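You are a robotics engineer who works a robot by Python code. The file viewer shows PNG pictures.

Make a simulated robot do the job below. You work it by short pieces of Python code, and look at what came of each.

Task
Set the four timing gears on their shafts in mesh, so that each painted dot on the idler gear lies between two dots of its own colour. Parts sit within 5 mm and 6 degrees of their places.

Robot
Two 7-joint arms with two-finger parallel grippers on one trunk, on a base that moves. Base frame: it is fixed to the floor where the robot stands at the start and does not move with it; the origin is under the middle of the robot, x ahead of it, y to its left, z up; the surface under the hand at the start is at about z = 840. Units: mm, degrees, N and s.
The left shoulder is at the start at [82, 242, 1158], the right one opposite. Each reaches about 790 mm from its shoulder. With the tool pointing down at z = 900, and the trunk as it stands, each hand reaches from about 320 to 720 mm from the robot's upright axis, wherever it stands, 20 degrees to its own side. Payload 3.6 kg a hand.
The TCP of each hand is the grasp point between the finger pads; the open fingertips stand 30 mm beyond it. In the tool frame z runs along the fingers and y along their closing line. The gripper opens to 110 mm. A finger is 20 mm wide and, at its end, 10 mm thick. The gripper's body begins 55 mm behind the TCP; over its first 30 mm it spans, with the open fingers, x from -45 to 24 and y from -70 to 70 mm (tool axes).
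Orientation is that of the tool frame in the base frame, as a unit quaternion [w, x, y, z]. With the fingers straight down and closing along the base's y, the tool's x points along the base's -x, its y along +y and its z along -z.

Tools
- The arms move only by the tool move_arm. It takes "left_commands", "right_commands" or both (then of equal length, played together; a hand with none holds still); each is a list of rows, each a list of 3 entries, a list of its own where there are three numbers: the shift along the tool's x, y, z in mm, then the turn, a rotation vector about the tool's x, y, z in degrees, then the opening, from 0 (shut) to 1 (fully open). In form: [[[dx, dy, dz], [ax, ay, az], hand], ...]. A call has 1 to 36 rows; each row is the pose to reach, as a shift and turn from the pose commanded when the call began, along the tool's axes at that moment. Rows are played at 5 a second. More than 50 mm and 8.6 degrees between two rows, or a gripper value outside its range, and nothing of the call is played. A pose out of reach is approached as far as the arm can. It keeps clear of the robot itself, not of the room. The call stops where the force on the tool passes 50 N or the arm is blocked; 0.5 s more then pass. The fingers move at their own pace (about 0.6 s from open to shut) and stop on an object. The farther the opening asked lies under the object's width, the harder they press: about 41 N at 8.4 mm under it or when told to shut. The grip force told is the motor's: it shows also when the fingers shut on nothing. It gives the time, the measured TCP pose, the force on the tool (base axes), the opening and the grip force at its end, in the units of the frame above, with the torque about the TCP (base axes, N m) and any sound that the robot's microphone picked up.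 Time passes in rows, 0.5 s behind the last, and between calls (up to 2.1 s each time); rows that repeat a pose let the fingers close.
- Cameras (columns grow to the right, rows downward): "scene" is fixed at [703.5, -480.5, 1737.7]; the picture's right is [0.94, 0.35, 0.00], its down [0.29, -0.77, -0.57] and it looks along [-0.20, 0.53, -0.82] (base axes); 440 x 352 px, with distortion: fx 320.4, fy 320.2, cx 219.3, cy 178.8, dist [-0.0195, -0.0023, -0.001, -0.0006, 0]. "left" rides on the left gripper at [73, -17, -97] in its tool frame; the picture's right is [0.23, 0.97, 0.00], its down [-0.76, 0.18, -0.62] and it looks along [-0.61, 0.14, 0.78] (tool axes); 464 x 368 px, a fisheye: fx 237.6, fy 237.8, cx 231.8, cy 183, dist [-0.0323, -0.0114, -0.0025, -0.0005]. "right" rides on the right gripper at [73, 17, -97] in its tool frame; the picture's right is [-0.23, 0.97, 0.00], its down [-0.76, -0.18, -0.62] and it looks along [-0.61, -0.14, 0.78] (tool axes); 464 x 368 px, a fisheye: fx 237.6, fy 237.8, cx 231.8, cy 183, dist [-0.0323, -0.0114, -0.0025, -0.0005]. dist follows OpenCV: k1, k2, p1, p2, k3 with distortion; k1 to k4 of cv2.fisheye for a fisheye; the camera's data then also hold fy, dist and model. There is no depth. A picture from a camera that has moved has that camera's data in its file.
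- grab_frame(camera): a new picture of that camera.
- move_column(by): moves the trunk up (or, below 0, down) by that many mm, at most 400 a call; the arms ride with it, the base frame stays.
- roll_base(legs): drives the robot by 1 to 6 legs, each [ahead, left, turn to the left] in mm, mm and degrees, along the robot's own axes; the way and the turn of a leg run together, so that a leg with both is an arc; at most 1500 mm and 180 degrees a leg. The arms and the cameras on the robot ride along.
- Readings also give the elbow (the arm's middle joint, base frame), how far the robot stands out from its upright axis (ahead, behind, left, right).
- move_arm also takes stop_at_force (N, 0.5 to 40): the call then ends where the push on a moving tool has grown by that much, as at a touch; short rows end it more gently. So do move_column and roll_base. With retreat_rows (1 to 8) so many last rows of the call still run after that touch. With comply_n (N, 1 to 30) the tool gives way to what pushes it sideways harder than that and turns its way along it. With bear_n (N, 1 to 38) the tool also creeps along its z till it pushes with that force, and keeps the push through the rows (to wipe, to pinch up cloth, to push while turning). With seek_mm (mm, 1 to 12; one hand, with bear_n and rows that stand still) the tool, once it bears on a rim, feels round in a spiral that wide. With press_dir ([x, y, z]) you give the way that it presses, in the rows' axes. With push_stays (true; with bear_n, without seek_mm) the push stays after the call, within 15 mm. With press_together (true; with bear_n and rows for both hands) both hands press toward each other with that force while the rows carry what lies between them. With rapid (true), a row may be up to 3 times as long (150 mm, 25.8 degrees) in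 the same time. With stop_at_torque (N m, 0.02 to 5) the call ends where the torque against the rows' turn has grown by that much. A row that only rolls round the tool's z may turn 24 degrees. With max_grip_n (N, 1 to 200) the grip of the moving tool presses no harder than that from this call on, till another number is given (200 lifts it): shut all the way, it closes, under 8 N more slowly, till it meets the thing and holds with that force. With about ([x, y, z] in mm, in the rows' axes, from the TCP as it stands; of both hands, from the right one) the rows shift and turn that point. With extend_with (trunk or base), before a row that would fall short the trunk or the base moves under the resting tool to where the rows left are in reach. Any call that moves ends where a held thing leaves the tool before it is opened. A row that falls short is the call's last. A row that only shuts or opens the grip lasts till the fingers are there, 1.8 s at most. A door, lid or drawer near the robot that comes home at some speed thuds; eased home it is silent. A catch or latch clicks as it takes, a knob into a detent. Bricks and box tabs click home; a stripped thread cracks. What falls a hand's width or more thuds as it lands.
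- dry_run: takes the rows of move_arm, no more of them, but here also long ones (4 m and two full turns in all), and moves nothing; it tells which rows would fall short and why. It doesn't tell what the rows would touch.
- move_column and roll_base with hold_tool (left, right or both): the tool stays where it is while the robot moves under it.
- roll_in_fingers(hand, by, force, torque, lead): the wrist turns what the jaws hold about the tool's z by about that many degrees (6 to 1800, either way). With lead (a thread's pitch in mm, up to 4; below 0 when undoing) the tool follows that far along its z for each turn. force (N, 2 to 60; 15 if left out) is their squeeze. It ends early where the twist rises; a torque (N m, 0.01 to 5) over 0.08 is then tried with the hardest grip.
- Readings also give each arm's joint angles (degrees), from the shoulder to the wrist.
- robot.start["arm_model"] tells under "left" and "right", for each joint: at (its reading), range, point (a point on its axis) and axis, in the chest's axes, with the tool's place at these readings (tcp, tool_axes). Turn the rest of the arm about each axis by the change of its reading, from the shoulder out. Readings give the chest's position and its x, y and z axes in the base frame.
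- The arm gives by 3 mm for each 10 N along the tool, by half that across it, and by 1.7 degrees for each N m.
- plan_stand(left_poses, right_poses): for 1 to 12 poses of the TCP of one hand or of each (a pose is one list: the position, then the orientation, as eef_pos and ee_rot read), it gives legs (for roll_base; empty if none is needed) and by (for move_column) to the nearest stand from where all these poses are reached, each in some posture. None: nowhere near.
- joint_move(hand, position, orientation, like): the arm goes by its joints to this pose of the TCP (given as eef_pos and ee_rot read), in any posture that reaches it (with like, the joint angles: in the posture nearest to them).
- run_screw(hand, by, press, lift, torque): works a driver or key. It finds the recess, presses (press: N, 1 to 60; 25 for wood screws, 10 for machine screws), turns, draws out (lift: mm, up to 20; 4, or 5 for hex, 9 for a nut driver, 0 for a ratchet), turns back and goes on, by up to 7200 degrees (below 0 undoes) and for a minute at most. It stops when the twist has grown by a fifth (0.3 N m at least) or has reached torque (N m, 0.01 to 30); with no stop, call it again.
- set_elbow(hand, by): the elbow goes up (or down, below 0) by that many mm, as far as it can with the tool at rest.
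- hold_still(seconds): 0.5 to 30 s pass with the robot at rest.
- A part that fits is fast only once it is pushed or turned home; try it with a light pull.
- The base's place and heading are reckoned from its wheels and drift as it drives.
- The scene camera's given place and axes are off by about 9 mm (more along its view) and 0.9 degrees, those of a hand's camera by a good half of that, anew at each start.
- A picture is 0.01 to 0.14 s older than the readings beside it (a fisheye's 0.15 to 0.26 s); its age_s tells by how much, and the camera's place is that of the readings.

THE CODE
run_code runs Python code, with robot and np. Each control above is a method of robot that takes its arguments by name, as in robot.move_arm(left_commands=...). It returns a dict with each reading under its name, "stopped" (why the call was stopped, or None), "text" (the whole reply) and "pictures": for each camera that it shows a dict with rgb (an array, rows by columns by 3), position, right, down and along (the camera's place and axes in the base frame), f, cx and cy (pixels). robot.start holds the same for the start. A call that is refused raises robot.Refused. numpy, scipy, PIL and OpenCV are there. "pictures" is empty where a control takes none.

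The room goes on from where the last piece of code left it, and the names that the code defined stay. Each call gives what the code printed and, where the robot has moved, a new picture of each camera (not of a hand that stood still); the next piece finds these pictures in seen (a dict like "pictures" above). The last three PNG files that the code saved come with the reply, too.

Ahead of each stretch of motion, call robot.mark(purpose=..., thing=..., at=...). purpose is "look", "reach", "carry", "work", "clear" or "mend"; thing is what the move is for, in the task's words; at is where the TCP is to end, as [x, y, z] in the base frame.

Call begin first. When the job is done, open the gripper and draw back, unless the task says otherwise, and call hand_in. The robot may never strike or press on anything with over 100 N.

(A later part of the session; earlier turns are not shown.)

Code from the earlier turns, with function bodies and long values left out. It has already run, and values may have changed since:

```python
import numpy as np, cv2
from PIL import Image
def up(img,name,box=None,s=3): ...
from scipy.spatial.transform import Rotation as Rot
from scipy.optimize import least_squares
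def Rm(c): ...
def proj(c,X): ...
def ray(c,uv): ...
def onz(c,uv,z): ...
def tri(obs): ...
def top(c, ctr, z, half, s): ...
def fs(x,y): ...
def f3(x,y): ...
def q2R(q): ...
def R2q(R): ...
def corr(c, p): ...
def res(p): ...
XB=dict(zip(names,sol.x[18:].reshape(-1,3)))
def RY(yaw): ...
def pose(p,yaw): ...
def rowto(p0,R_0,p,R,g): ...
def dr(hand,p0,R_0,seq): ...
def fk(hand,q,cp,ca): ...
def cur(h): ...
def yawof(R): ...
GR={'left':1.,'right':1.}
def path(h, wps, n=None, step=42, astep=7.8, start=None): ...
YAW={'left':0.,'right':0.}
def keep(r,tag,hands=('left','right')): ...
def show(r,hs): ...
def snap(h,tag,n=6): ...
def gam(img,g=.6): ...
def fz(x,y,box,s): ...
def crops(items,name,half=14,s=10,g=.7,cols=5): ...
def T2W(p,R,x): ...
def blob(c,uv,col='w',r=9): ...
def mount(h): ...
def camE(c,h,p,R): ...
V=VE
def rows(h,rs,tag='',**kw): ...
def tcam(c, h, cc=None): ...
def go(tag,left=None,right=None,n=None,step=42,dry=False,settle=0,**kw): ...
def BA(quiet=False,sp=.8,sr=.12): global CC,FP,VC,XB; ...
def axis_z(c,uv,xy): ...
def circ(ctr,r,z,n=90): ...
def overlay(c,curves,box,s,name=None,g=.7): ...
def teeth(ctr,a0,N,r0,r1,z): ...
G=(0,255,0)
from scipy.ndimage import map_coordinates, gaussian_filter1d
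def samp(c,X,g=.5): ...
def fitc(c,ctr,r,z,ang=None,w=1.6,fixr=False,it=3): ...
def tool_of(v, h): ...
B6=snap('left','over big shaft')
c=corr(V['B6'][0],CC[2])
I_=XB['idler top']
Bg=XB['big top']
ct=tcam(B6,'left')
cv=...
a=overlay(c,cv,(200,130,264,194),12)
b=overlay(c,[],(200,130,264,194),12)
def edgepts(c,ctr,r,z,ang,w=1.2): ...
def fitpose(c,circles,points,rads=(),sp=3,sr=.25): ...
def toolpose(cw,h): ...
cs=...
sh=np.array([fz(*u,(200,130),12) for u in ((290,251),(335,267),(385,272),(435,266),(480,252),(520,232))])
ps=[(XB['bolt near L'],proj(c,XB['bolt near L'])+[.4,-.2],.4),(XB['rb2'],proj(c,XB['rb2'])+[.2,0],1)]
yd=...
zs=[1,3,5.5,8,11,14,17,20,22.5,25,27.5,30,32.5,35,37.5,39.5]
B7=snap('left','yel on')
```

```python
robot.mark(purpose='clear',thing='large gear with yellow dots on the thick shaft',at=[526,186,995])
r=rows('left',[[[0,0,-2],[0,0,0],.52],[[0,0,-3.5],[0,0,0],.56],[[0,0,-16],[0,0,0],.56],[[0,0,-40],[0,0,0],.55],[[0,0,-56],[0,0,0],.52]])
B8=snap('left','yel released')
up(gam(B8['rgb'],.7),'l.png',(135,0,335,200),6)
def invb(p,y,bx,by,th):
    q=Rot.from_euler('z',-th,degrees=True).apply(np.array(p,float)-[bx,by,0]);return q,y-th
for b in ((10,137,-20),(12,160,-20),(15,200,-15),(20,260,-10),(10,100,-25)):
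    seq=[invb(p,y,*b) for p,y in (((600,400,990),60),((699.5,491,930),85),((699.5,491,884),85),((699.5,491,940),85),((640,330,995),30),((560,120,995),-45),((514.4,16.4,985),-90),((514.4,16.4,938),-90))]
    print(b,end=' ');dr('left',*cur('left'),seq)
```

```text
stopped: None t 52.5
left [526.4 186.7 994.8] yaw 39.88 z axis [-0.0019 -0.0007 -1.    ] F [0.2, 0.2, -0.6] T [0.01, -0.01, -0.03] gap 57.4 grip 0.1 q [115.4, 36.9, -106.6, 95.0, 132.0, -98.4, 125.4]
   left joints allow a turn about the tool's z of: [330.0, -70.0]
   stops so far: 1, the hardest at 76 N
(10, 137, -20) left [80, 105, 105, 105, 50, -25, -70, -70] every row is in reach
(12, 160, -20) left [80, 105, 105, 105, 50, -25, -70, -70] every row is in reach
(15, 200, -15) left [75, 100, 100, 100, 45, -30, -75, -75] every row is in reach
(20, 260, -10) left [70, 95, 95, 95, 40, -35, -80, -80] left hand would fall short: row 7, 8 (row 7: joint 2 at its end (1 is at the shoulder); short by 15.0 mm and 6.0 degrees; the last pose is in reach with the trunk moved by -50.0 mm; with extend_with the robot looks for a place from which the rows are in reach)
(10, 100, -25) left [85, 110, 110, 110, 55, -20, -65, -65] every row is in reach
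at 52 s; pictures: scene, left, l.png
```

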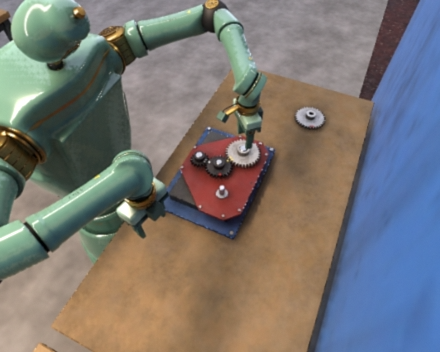

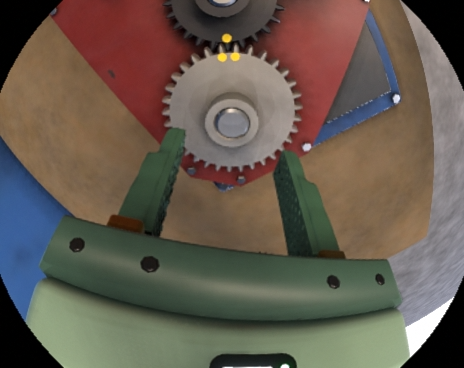

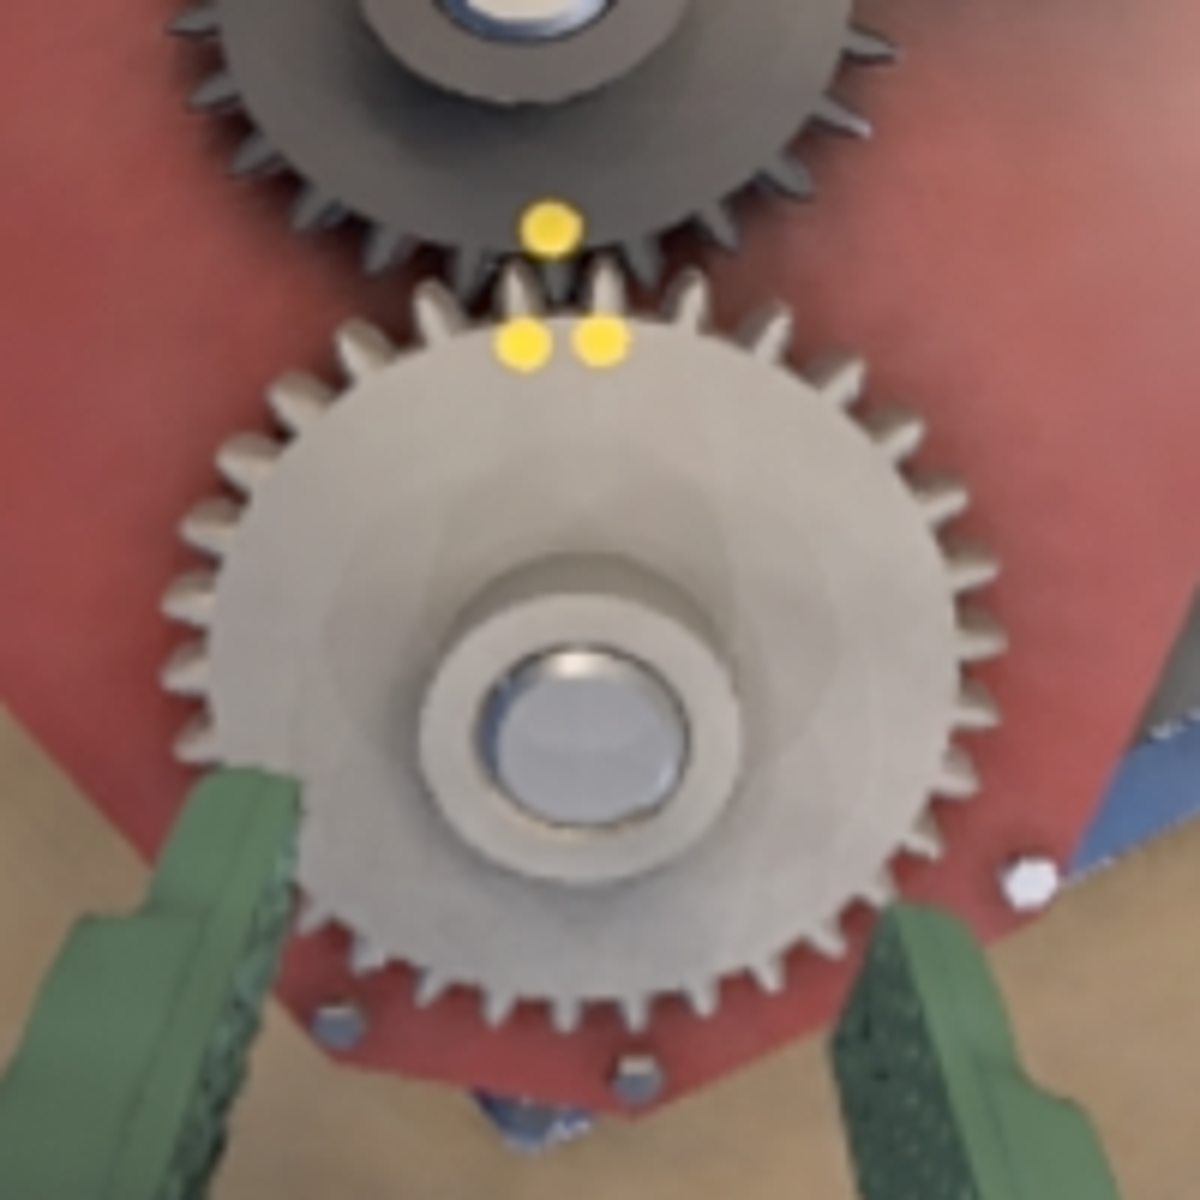

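```python
robot.mark(purpose='reach',thing='large gear with red dots',at=[699.5,491,885])
r=robot.roll_base(legs=[[-15,145,-20]]);keep(r,'roll');show(r,('left','right'));print(r['robot x, y, heading'],r['stands out'])
YAW['left']=yawof(cur('left')[1]);YAW['right']=yawof(cur('right')[1])
B9=snap('left','after roll');pB9,RB9=cur('left')
V['B9']=(camE(B9,'left',pB9,RB9),2);c=corr(V['B9'][0],CC[2])
cv=[(circ(XB[k],4,XB[k][2]),G) for k in XB if k.startswith(('rb','bolt')) or k.endswith('top')]
overlay(c,cv,(0,0,464,368),3,'l.png');
```

```text
stopped: None t 54.2
left [567.  145.2 993.2] yaw 20.51 z axis [-0.0039 -0.0007 -1.    ] F [0.8, -0.3, -0.6] T [0.02, -0.04, -0.03] gap 57.4 grip 0.1 q [115.4, 36.8, -106.6, 95.1, 132.0, -98.4, 125.5]
right [ 330.7 -181.1 1039. ] yaw -34.30 z axis [ 0.0006  0.0019 -1.    ] F [-0.8, 0.3, 0.1] T [-0.02, -0.01, -0.02] gap 60.9 grip 0.1 q [127.5, 49.5, -107.9, 122.9, -104.3, 100.5, -126.4]
   stops so far: 1, the hardest at 76 N
[10.9, 141.2, -19.4] [581.0, 292.0, 480.0, 530.0]
at 54 s; pictures: scene, right, left, l.png
```

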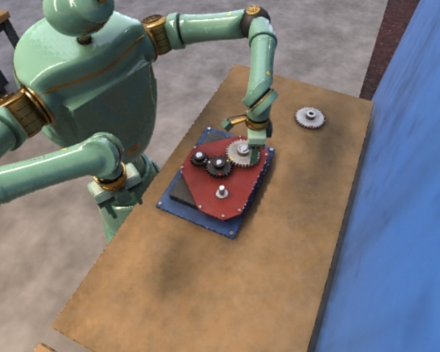

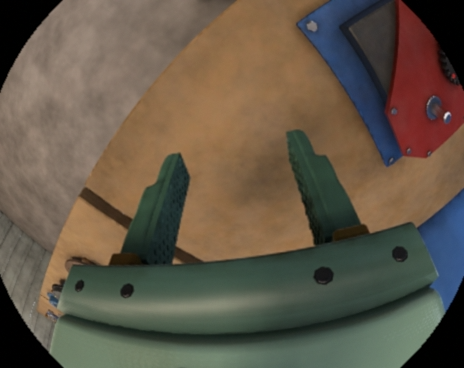

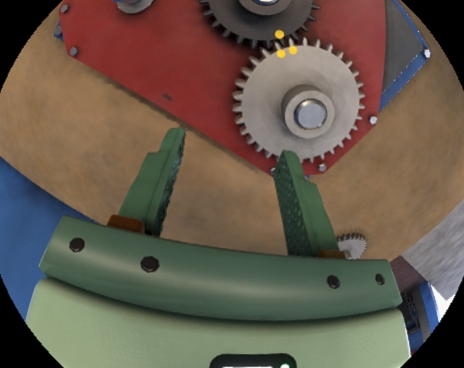

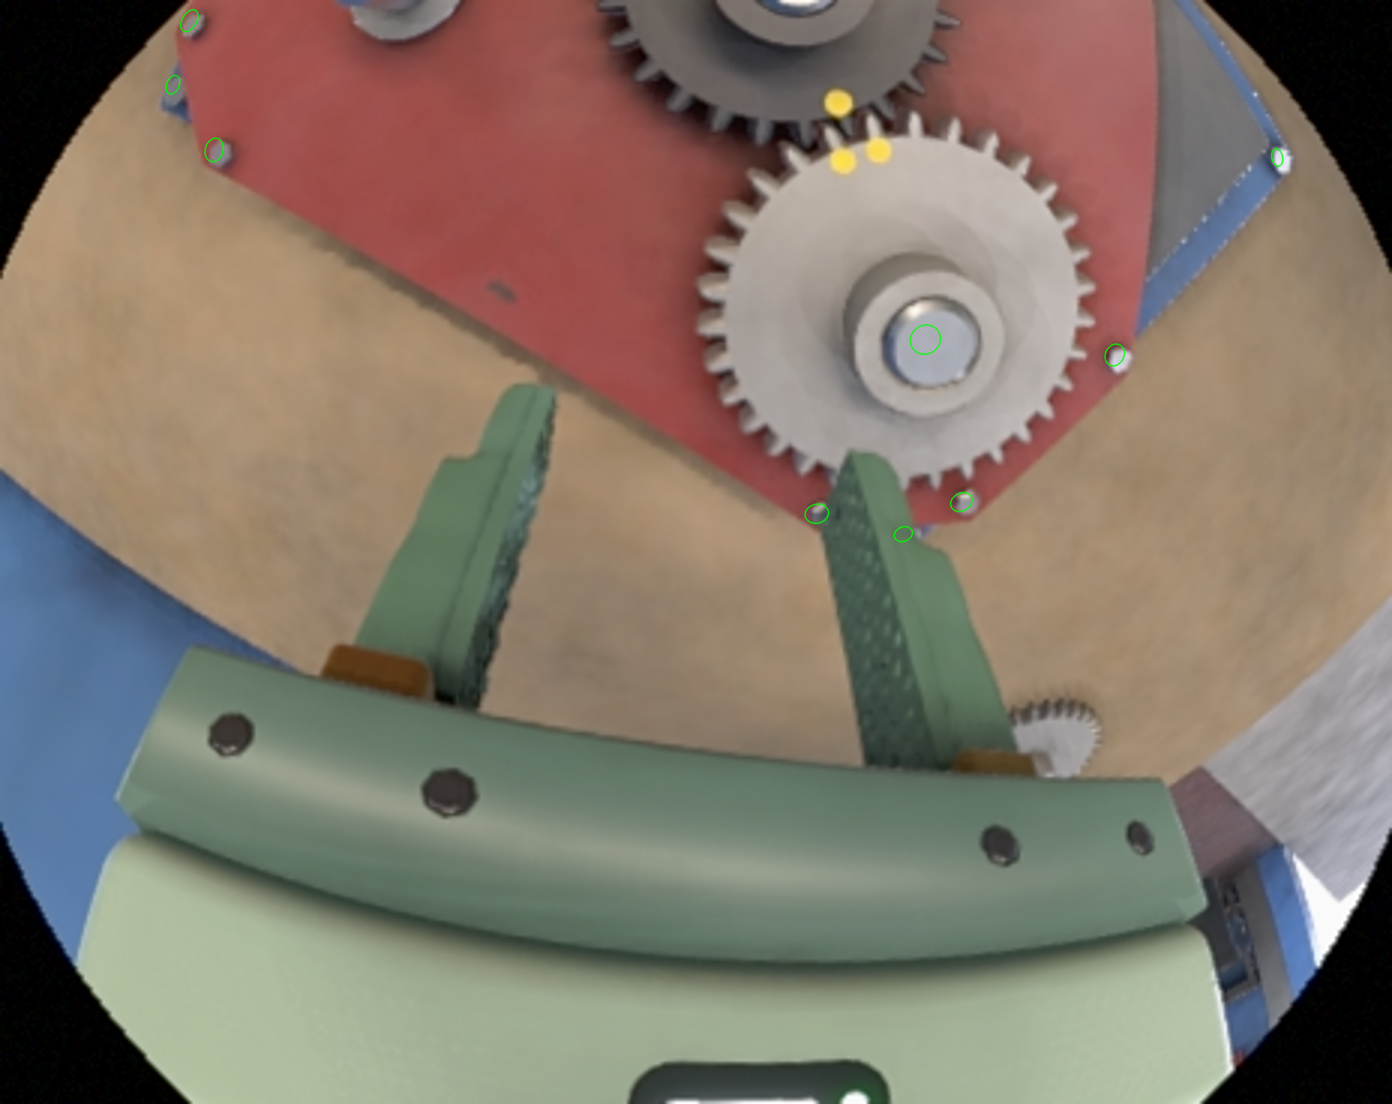

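```python
w=[((640,340,985),58,.52),((699,491.5,922),85,.52)]
go('x',left=w,dry=True)
r=go('to red',left=w,settle=2)
B10=snap('left','over red');pB10,RB10=cur('left');ct=tcam(B10,'left')
for z in (68,71,74):
    a=fitc(ct,(0,0),51.7*(97+z)/168,z,ang=np.r_[-80:70:2,140:220:2],w=3,it=8);b=fitc(ct,a[0],17,z-18,w=2,it=5)
    print(z,a[0].round(2),a[1].round(2),b[0].round(2),b[1].round(2))
up(gam(B10['rgb'],.8),'l.png',(130,20,330,200),6)
```

```text
11 every row is in reach
stopped: None t 57.7
left [700.5 491.6 921.8] yaw 84.89 z axis [ 0.0013 -0.0015 -1.    ] F [-0.3, -0.1, -0.4] T [0.01, 0.02, -0.02] gap 57.4 grip 0.1 q [106.5, 61.4, -111.7, 57.9, 129.3, -93.3, 126.9]
   left joints allow a turn about the tool's z of: [300.0, -50.0]
   stops so far: 1, the hardest at 76 N
68 [ 0.09  0.72 50.85] 0.1 [ 0.3   0.4  17.49] 0.06
71 [-1.3   1.05 51.81] 0.1 [-1.26  0.76 17.86] 0.07
74 [-2.68  1.37 52.76] 0.11 [-2.82  1.12 18.23] 0.07
at 58 s; pictures: scene, left, l.png
```

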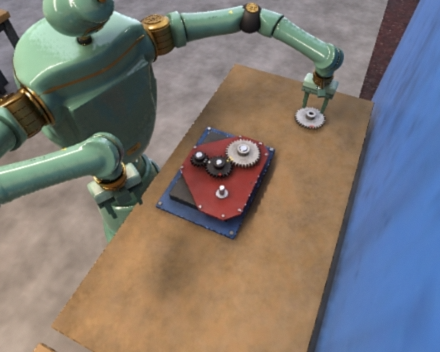

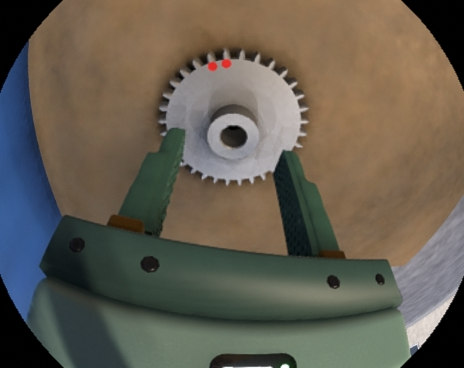

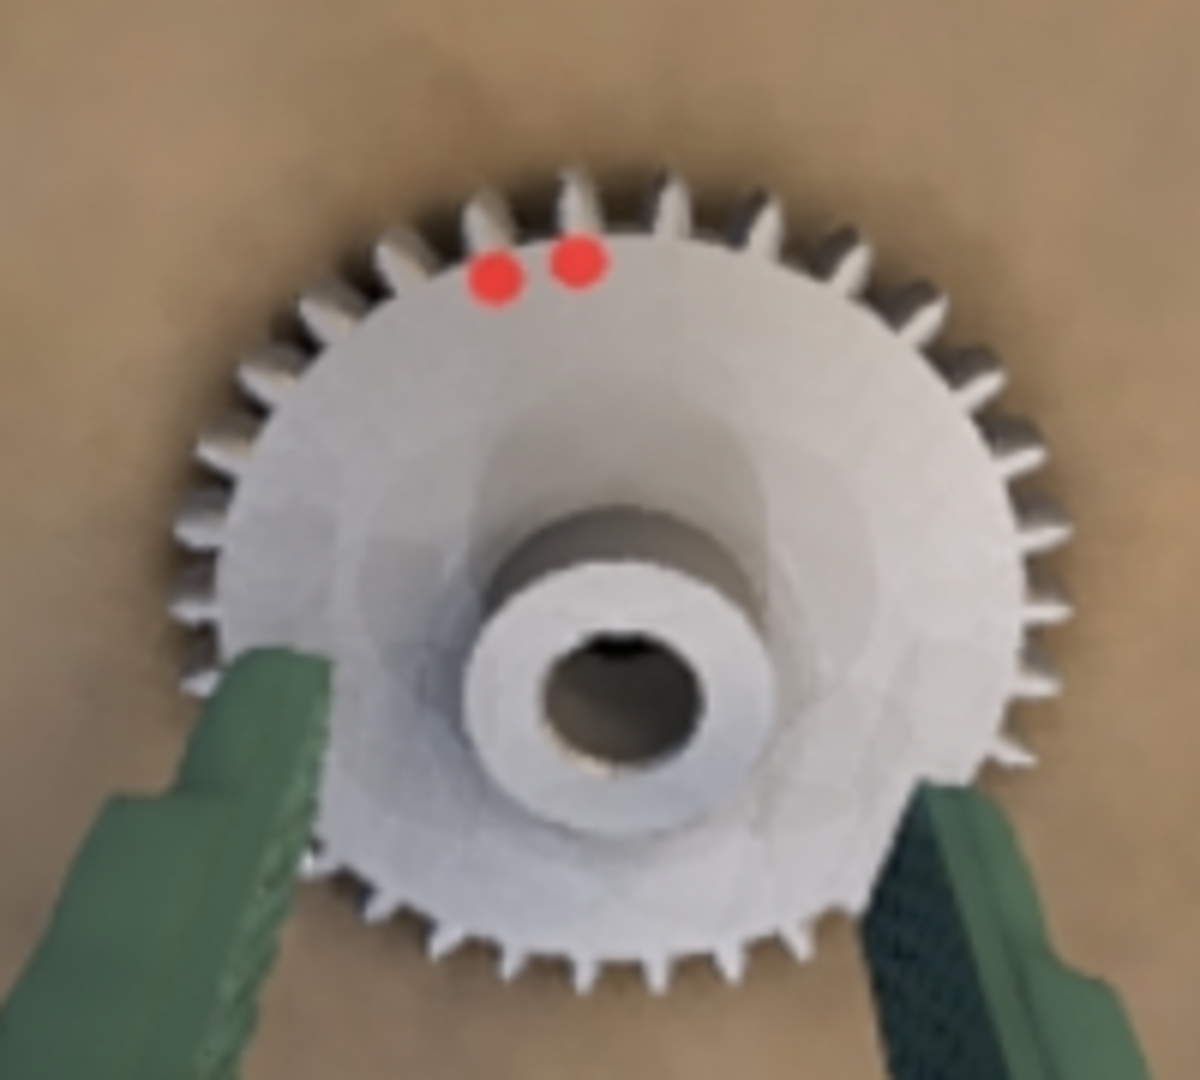

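```python
r=rows('left',[[[-1.15*a,.85*a,36*b],[0,0,0],.52] for a,b in ((.5,.25),(1,.62),(1,.9),(1,1))])
B11=snap('left','at red');ct=tcam(B11,'left')
for z in (34,37):
    a=fitc(ct,(0,0),51.7*(97+z)/133,z,ang=np.r_[-70:60:2,150:215:2],w=2.5,it=8);b=fitc(ct,a[0],18,z-18,w=1.5,it=5)
    print(z,a[0].round(2),a[1].round(2),b[0].round(2),b[1].round(2))
```

```text
stopped: None t 59.0
left [699.3 491.4 887.1] yaw 84.89 z axis [ 0.0015  0.0013 -1.    ] F [0.2, -0.5, -0.6] T [-0.03, 0.03, 0.01] gap 57.4 grip 0.0 q [102.1, 59.7, -113.5, 55.5, 128.8, -86.7, 123.0]
   left joints allow a turn about the tool's z of: [300.0, -50.0]
   stops so far: 1, the hardest at 76 N
34 [-0.5   0.8  51.35] 0.09 [-0.38  0.62 17.78] 0.06
37 [-2.28  1.22 52.58] 0.09 [-2.46  1.1  18.28] 0.06
at 59 s; pictures: scene, left
```

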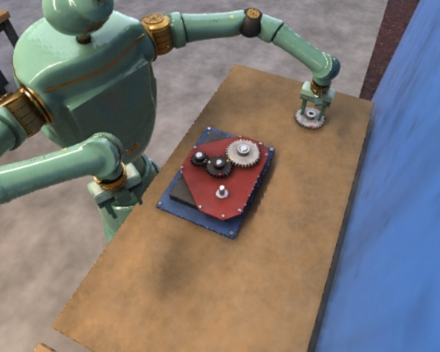

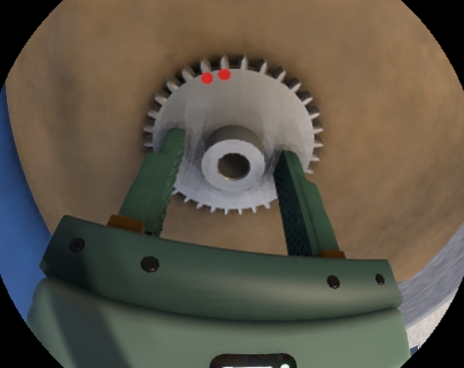

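```python
r=rows('left',[[[0,0,0],[0,0,0],0.]])
B12=snap('left','red gripped')
ur=[blob(B12,u,'r',8) for u in ((207,78),(224.5,74.5))];print(ur)
if not r['stopped'] and 32<r['left_finger_gap']<37:
    robot.mark(purpose='carry',thing='large gear with red dots to the thin shaft',at=[514,16,941])
    r=go('lift red',left=[((697,484,922),82,0)],n=5)
B13=snap('left','red lifted');ct=tcam(B13,'left')
ur2=[blob(B13,u,'r',8) for u in ur];print(ur2)
for z in (33,35):
    a=fitc(ct,(0,0),51.7*(97+z)/131,z,ang=np.r_[-70:60:2,170:205:2],w=2.,it=8);b=fitc(ct,a[0],18,z-18,w=1.5,it=5)
    D=[onz(ct,u,z-.5) for u in ur2];m=(D[0]+D[1])/2-[a[0][0],a[0][1],0]
    print(z,a[0].round(2),a[1].round(2),b[0].round(2),b[1].round(2),np.degrees(np.arctan2(m[1],m[0])),np.hypot(*m[:2]))
```

```text
stopped: None t 60.1
left [700.  491.7 886.3] yaw 84.89 z axis [ 0.  0. -1.] F [-1.5, -0.6, 1.0] T [-0.07, 0.31, 0.02] gap 35.6 grip 40.7 q [102.0, 59.5, -113.4, 55.0, 129.1, -86.9, 122.7]
   left joints allow a turn about the tool's z of: [300.0, -50.0]
   stops so far: 1, the hardest at 76 N
[array([205.25895644,  75.99103725]), array([222.60368473,  72.4662646 ])]
stopped: None t 62.2
left [694.6 485.1 922.3] yaw 82.46 z axis [ 0.003   0.0026 -1.    ] F [-0.3, -0.1, -9.0] T [-0.02, -0.02, 0.01] gap 35.6 grip 41.4 q [107.2, 61.8, -112.8, 60.5, 128.6, -92.6, 126.2]
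   left joints allow a turn about the tool's z of: [300.0, -50.0]
   stops so far: 1, the hardest at 76 N
[array([205.34515371,  75.92440833]), array([222.78639938,  72.39453921])]
33 [ 0.79 -0.45 50.82] 0.06 [ 0.96 -0.58 17.59] 0.08 -23.967593228116367 47.74564834798898
35 [-0.39 -0.19 51.64] 0.06 [-0.41 -0.28 17.92] 0.08 -23.964764906450952 48.511954713747016
at 62 s; pictures: scene, left
```

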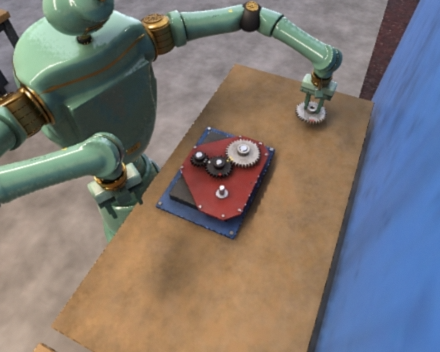

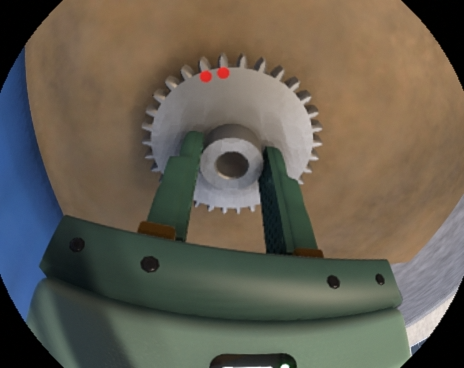

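```python
w=[((670,350,978),40,0),((620,140,990),-30,0),((514.5,17.5,981),-87.5,0)]
go('x',left=w,dry=True,n=25)
r=go('carry red',left=w,n=25,settle=2)
B14=snap('left','over small shaft');pB14,RB14=cur('left')
print([blob(B14,u,'r',8) for u in ur2])
V['B14']=(camE(B14,'left',pB14,RB14),2);c=corr(V['B14'][0],CC[2])
ks=['crank top','idler top','big top','rb1','rb5','rb6','rb7','rb8','bolt near R','bolt far R']
print({k:proj(c,XB[k]).round(1).tolist() for k in ks})
crops([(B14,proj(c,XB[k])) for k in ks],'c.png',half=16,s=8,g=.9,cols=5)
up(gam(B14['rgb'],.7),'l.png',None,3)
```

```text
25 every row is in reach
stopped: None t 67.7
left [515.   16.1 983.7] yaw -87.73 z axis [ 0.0001 -0.0028 -1.    ] F [0.2, -0.3, -8.8] T [-0.05, -0.02, 0.02] gap 35.6 grip 41.0 q [102.2, 17.4, -89.9, 86.8, 127.9, -110.6, 36.8]
   left joints allow a turn about the tool's z of: [240.0, -170.0]
   stops so far: 1, the hardest at 76 N
[array([205.38307237,  76.02921637]), array([222.7579661 ,  72.51274461])]
{'crank top': [102.0, -13.7], 'idler top': [199.1, -6.0], 'big top': [317.1, -68.4], 'rb1': [70.9, 38.0], 'rb5': [386.5, -35.1], 'rb6': [291.3, 167.2], 'rb7': [242.8, 185.9], 'rb8': [169.4, 166.4], 'bolt near R': [75.9, 136.9], 'bolt far R': [263.3, 187.0]}
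at 68 s; pictures: scene, left, c.png, l.png
```

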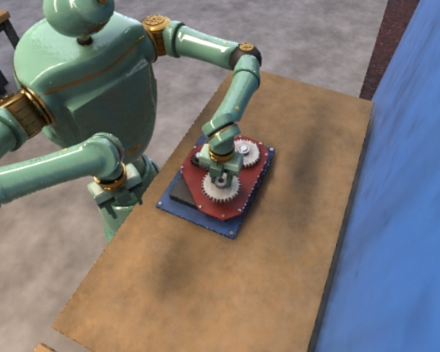

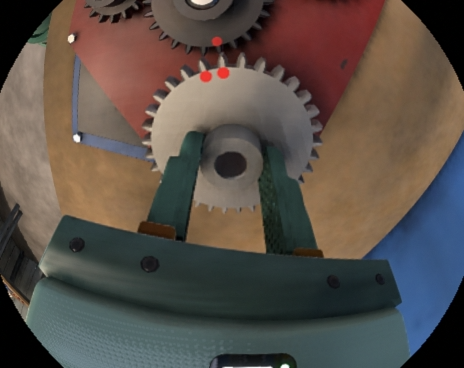

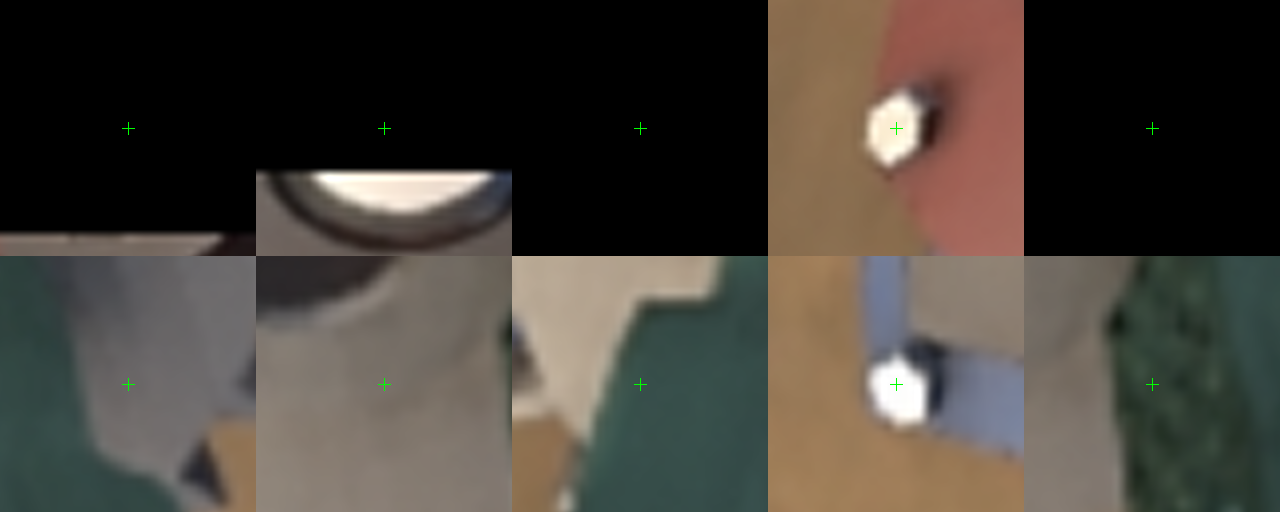

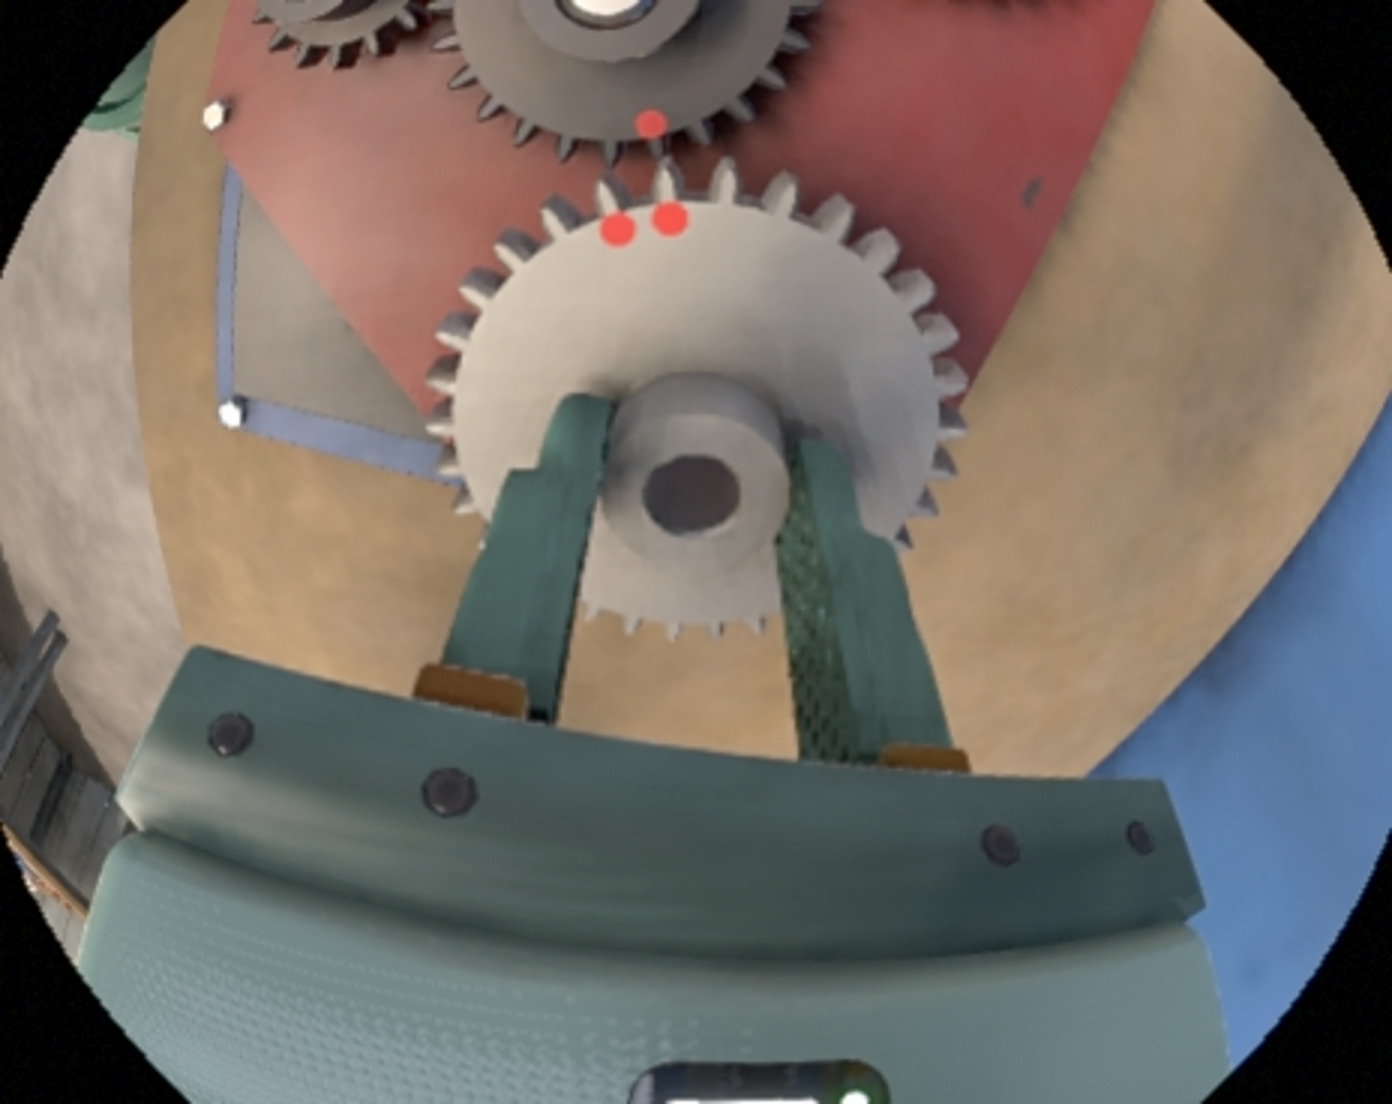

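```python
Sm=XB['small top']
h_=fitc(c,I_,18,922,ang=np.arange(-130,0,3),w=2.5,it=6);r_=fitc(c,I_,37.65,904,ang=np.arange(-150,20,1.5),w=2.5,it=6);print(h_,r_)
cs=[(I_,18,922,edgepts(c,h_[0],h_[0][2],922,np.arange(-130,0,3)),1),(I_,37.68,904,edgepts(c,r_[0],r_[0][2],904,np.arange(-150,20,1.5)),1)]
ps=[(XB['rb1'],blob(B14,proj(c,XB['rb1']),'w',5.5),.4),(XB['bolt near R'],proj(c,XB['bolt near R'])+[.3,.7],.4)]
# the paint chip, seen in earlier views, as one more landmark
cB6=fitpose(corr(V['B6'][0],CC[2]),[(I_,18,922,edgepts(corr(V['B6'][0],CC[2]),(471.66,102.38),18.34,922,np.arange(-10,125,3)),1),(I_,37.68,904,edgepts(corr(V['B6'][0],CC[2]),(471.58,102.47),38.48,904,np.arange(-25,145,1.5)),1)],[(XB['bolt near L'],proj(corr(V['B6'][0],CC[2]),XB['bolt near L'])+[.4,-.2],.4)])
chip,er=tri([(cB6,f3(309,245)),(VC['A18'],f3(682,669))]);print('chip',chip,er)
for extra in ([],[(chip,f3(1032,191),.8)]):
    cf=fitpose(c,cs,ps+extra,sr=.35);pt,Rt=toolpose(cf,'left');print(pt.round(2),yawof(Rt),Rt[:,2].round(4),'shaft in tool',(Rt.T@(Sm-pt)).round(2))
    yd=onz(cf,blob(B14,f3(651,124),'r',7),904.5)-I_;print('idler red dir',np.degrees(np.arctan2(yd[1],yd[0])),np.hypot(*yd[:2]))
ct=tcam(B14,'left');print(fitc(ct,(0,0),18,17.2),fitc(ct,(0,0),51.7,35.2,ang=np.r_[-70:60:2,170:205:2]))
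cv=[(circ(I_,18,922),G),(circ(I_,37.65,904),(255,255,0)),(circ(I_,8.2,924.4),G),(circ(XB['crank top'],23.65,904),(255,255,0)),(circ(XB['rb1'],4,XB['rb1'][2]),G),(circ(chip,2,chip[2]),G)]
overlay(cf,cv,(50,0,370,100),5,'c.png');
```

```text
(array([472.19399753, 105.3670205 ,  18.81203725]), np.float64(0.08499380947155691)) (array([472.25483514, 104.98015099,  38.81416782]), np.float64(0.09509773940786204))
pose corr [ 1.27 -1.67  2.65 -0.04  0.01  0.16] cost 9.0
chip [583.16769675  88.33191731 891.90249745] [array([-0.5, -0.3]), array([ 0.5, -0.2])]
pose corr [-1.49 -3.32  3.   -0.13 -0.16 -0.2 ] cost 17.5
[513.12  16.05 979.46] -87.68062773892304 [-0.0035 -0.0062 -1.    ] shaft in tool [ 0.67  1.49 54.82]
idler red dir -63.4462521834316 34.4837805386721
pose corr [-1.4  -3.58  3.14 -0.19 -0.23 -0.19] cost 18.5
[513.05  16.05 979.26] -87.73143095611275 [-0.004  -0.0074 -1.    ] shaft in tool [ 0.73  1.58 54.62]
idler red dir -63.529757706986864 34.49493265916317
(array([-0.50509711, -0.32459919, 17.95689481]), np.float64(0.1117200820036306)) (array([-0.45501069, -0.25338683, 51.69756417]), np.float64(0.051794013943052164))
at 68 s; pictures: c.png
```

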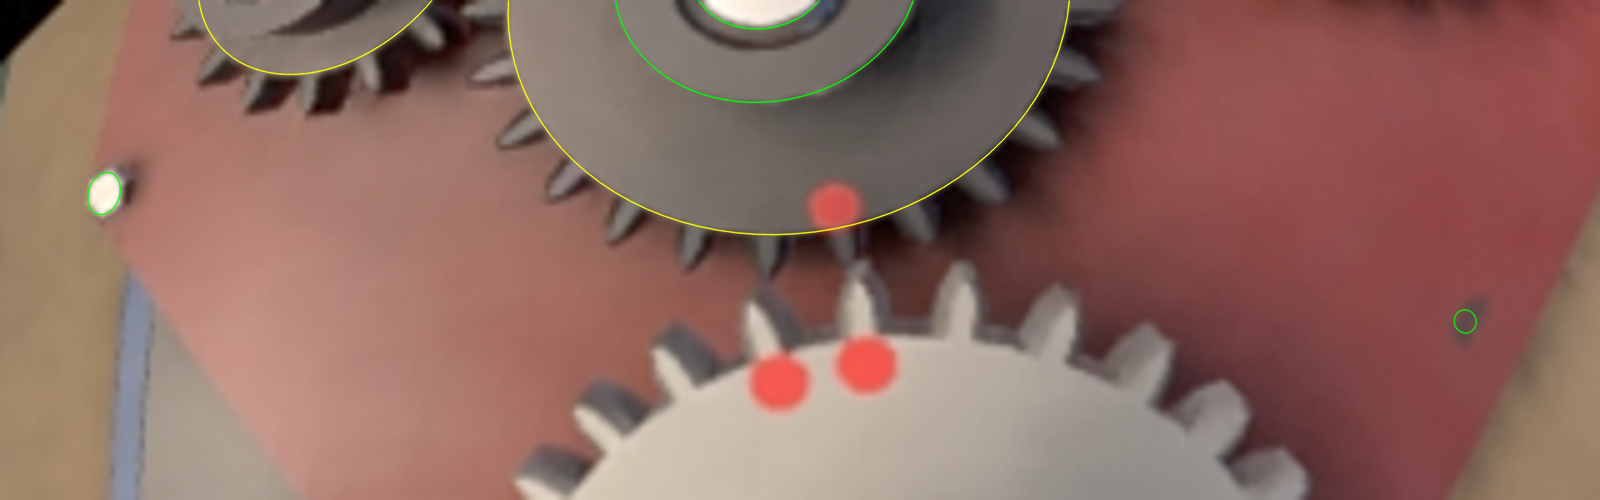

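```python
zs=[1.5,4,6.5,9,11.5,14.5,18,21.5,25,27.5,30,32.5,35,37.5,40,42.5,44.5]
r=rows('left',[[[1.2,1.8,z],[0,0,0],0.] for z in zs],stop_at_force=16)
B15=snap('left','red on');pB15,RB15=cur('left')
up(gam(B15['rgb'],.7),'l.png',(125,0,325,220),6)
```

```text
stopped: None t 71.3
left [515.2  17.8 942.4] yaw -87.73 z axis [ 0.0001 -0.0028 -1.    ] F [4.4, -4.2, 0.6] T [0.08, 0.0, 0.02] gap 35.6 grip 40.9 q [97.4, 17.8, -90.5, 86.9, 121.7, -107.1, 35.1]
   left joints allow a turn about the tool's z of: [230.0, -170.0]
   stops so far: 1, the hardest at 76 N
at 71 s; pictures: scene, left, l.png
```

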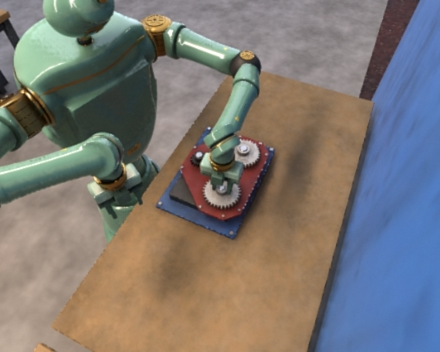

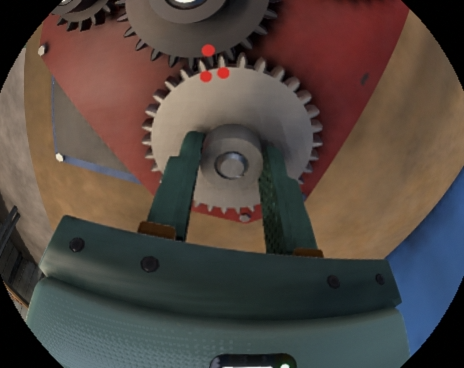

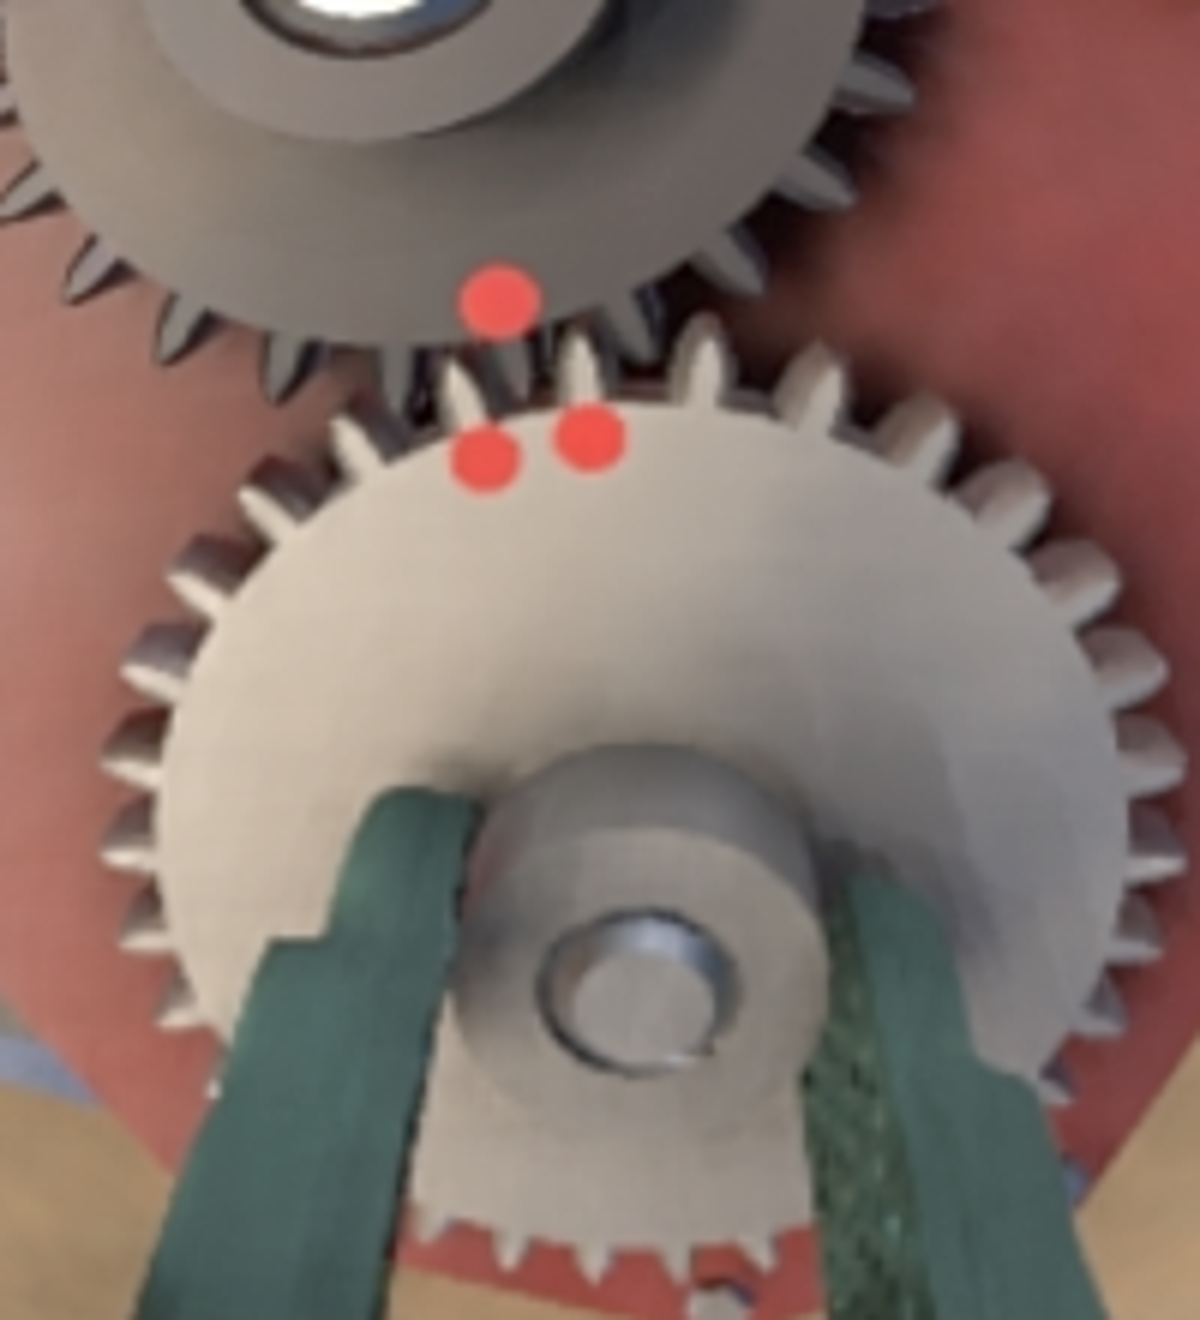

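```python
robot.mark(purpose='clear',thing='large gear with red dots on the thin shaft',at=[460,250,1065])
p0,R_0=cur('left');GR['left']=.56
rs=[[[-.5,-.5,-2],[0,0,0],.5],[[-.5,-.5,-3.5],[0,0,0],.56]]
rest=path('left',[((515,18,990),-87.7,.56),((500,90,1045),-85,1.),((460,250,1065),-78,1.)],start=(p0+[0,0,3.5],R_0))
gs=[.56,.56,.7,.85]+[1.]*30
rs+=[[[x[0][0],x[0][1],x[0][2]-3.5],x[1],gs[i]] for i,x in enumerate(rest)]
print(len(rs),robot.dry_run(left_commands=rs)['text'])
r=rows('left',rs);YAW['left']=-78
B16=snap('left','final');pB16,RB16=cur('left');S4=snap('scene','')
up(gam(B16['rgb'],.8),'l.png',(110,50,370,270),6)
up(S4['rgb'],'s.png',(165,120,285,240),10)
```

```text
12 every row is in reach
stopped: None t 74.1
left [ 459.8  251.6 1061.2] yaw -77.98 z axis [-0.0053 -0.0034 -1.    ] F [0.2, 0.0, -0.1] T [0.01, -0.03, 0.06] gap 109.7 grip 0.2 q [120.1, 61.5, -93.1, 126.8, 146.3, -117.8, 46.9]
   left joints allow a turn about the tool's z of: [240.0, -150.0]
   stops so far: 1, the hardest at 76 N
at 74 s; pictures: scene, left, l.png, s.png
```

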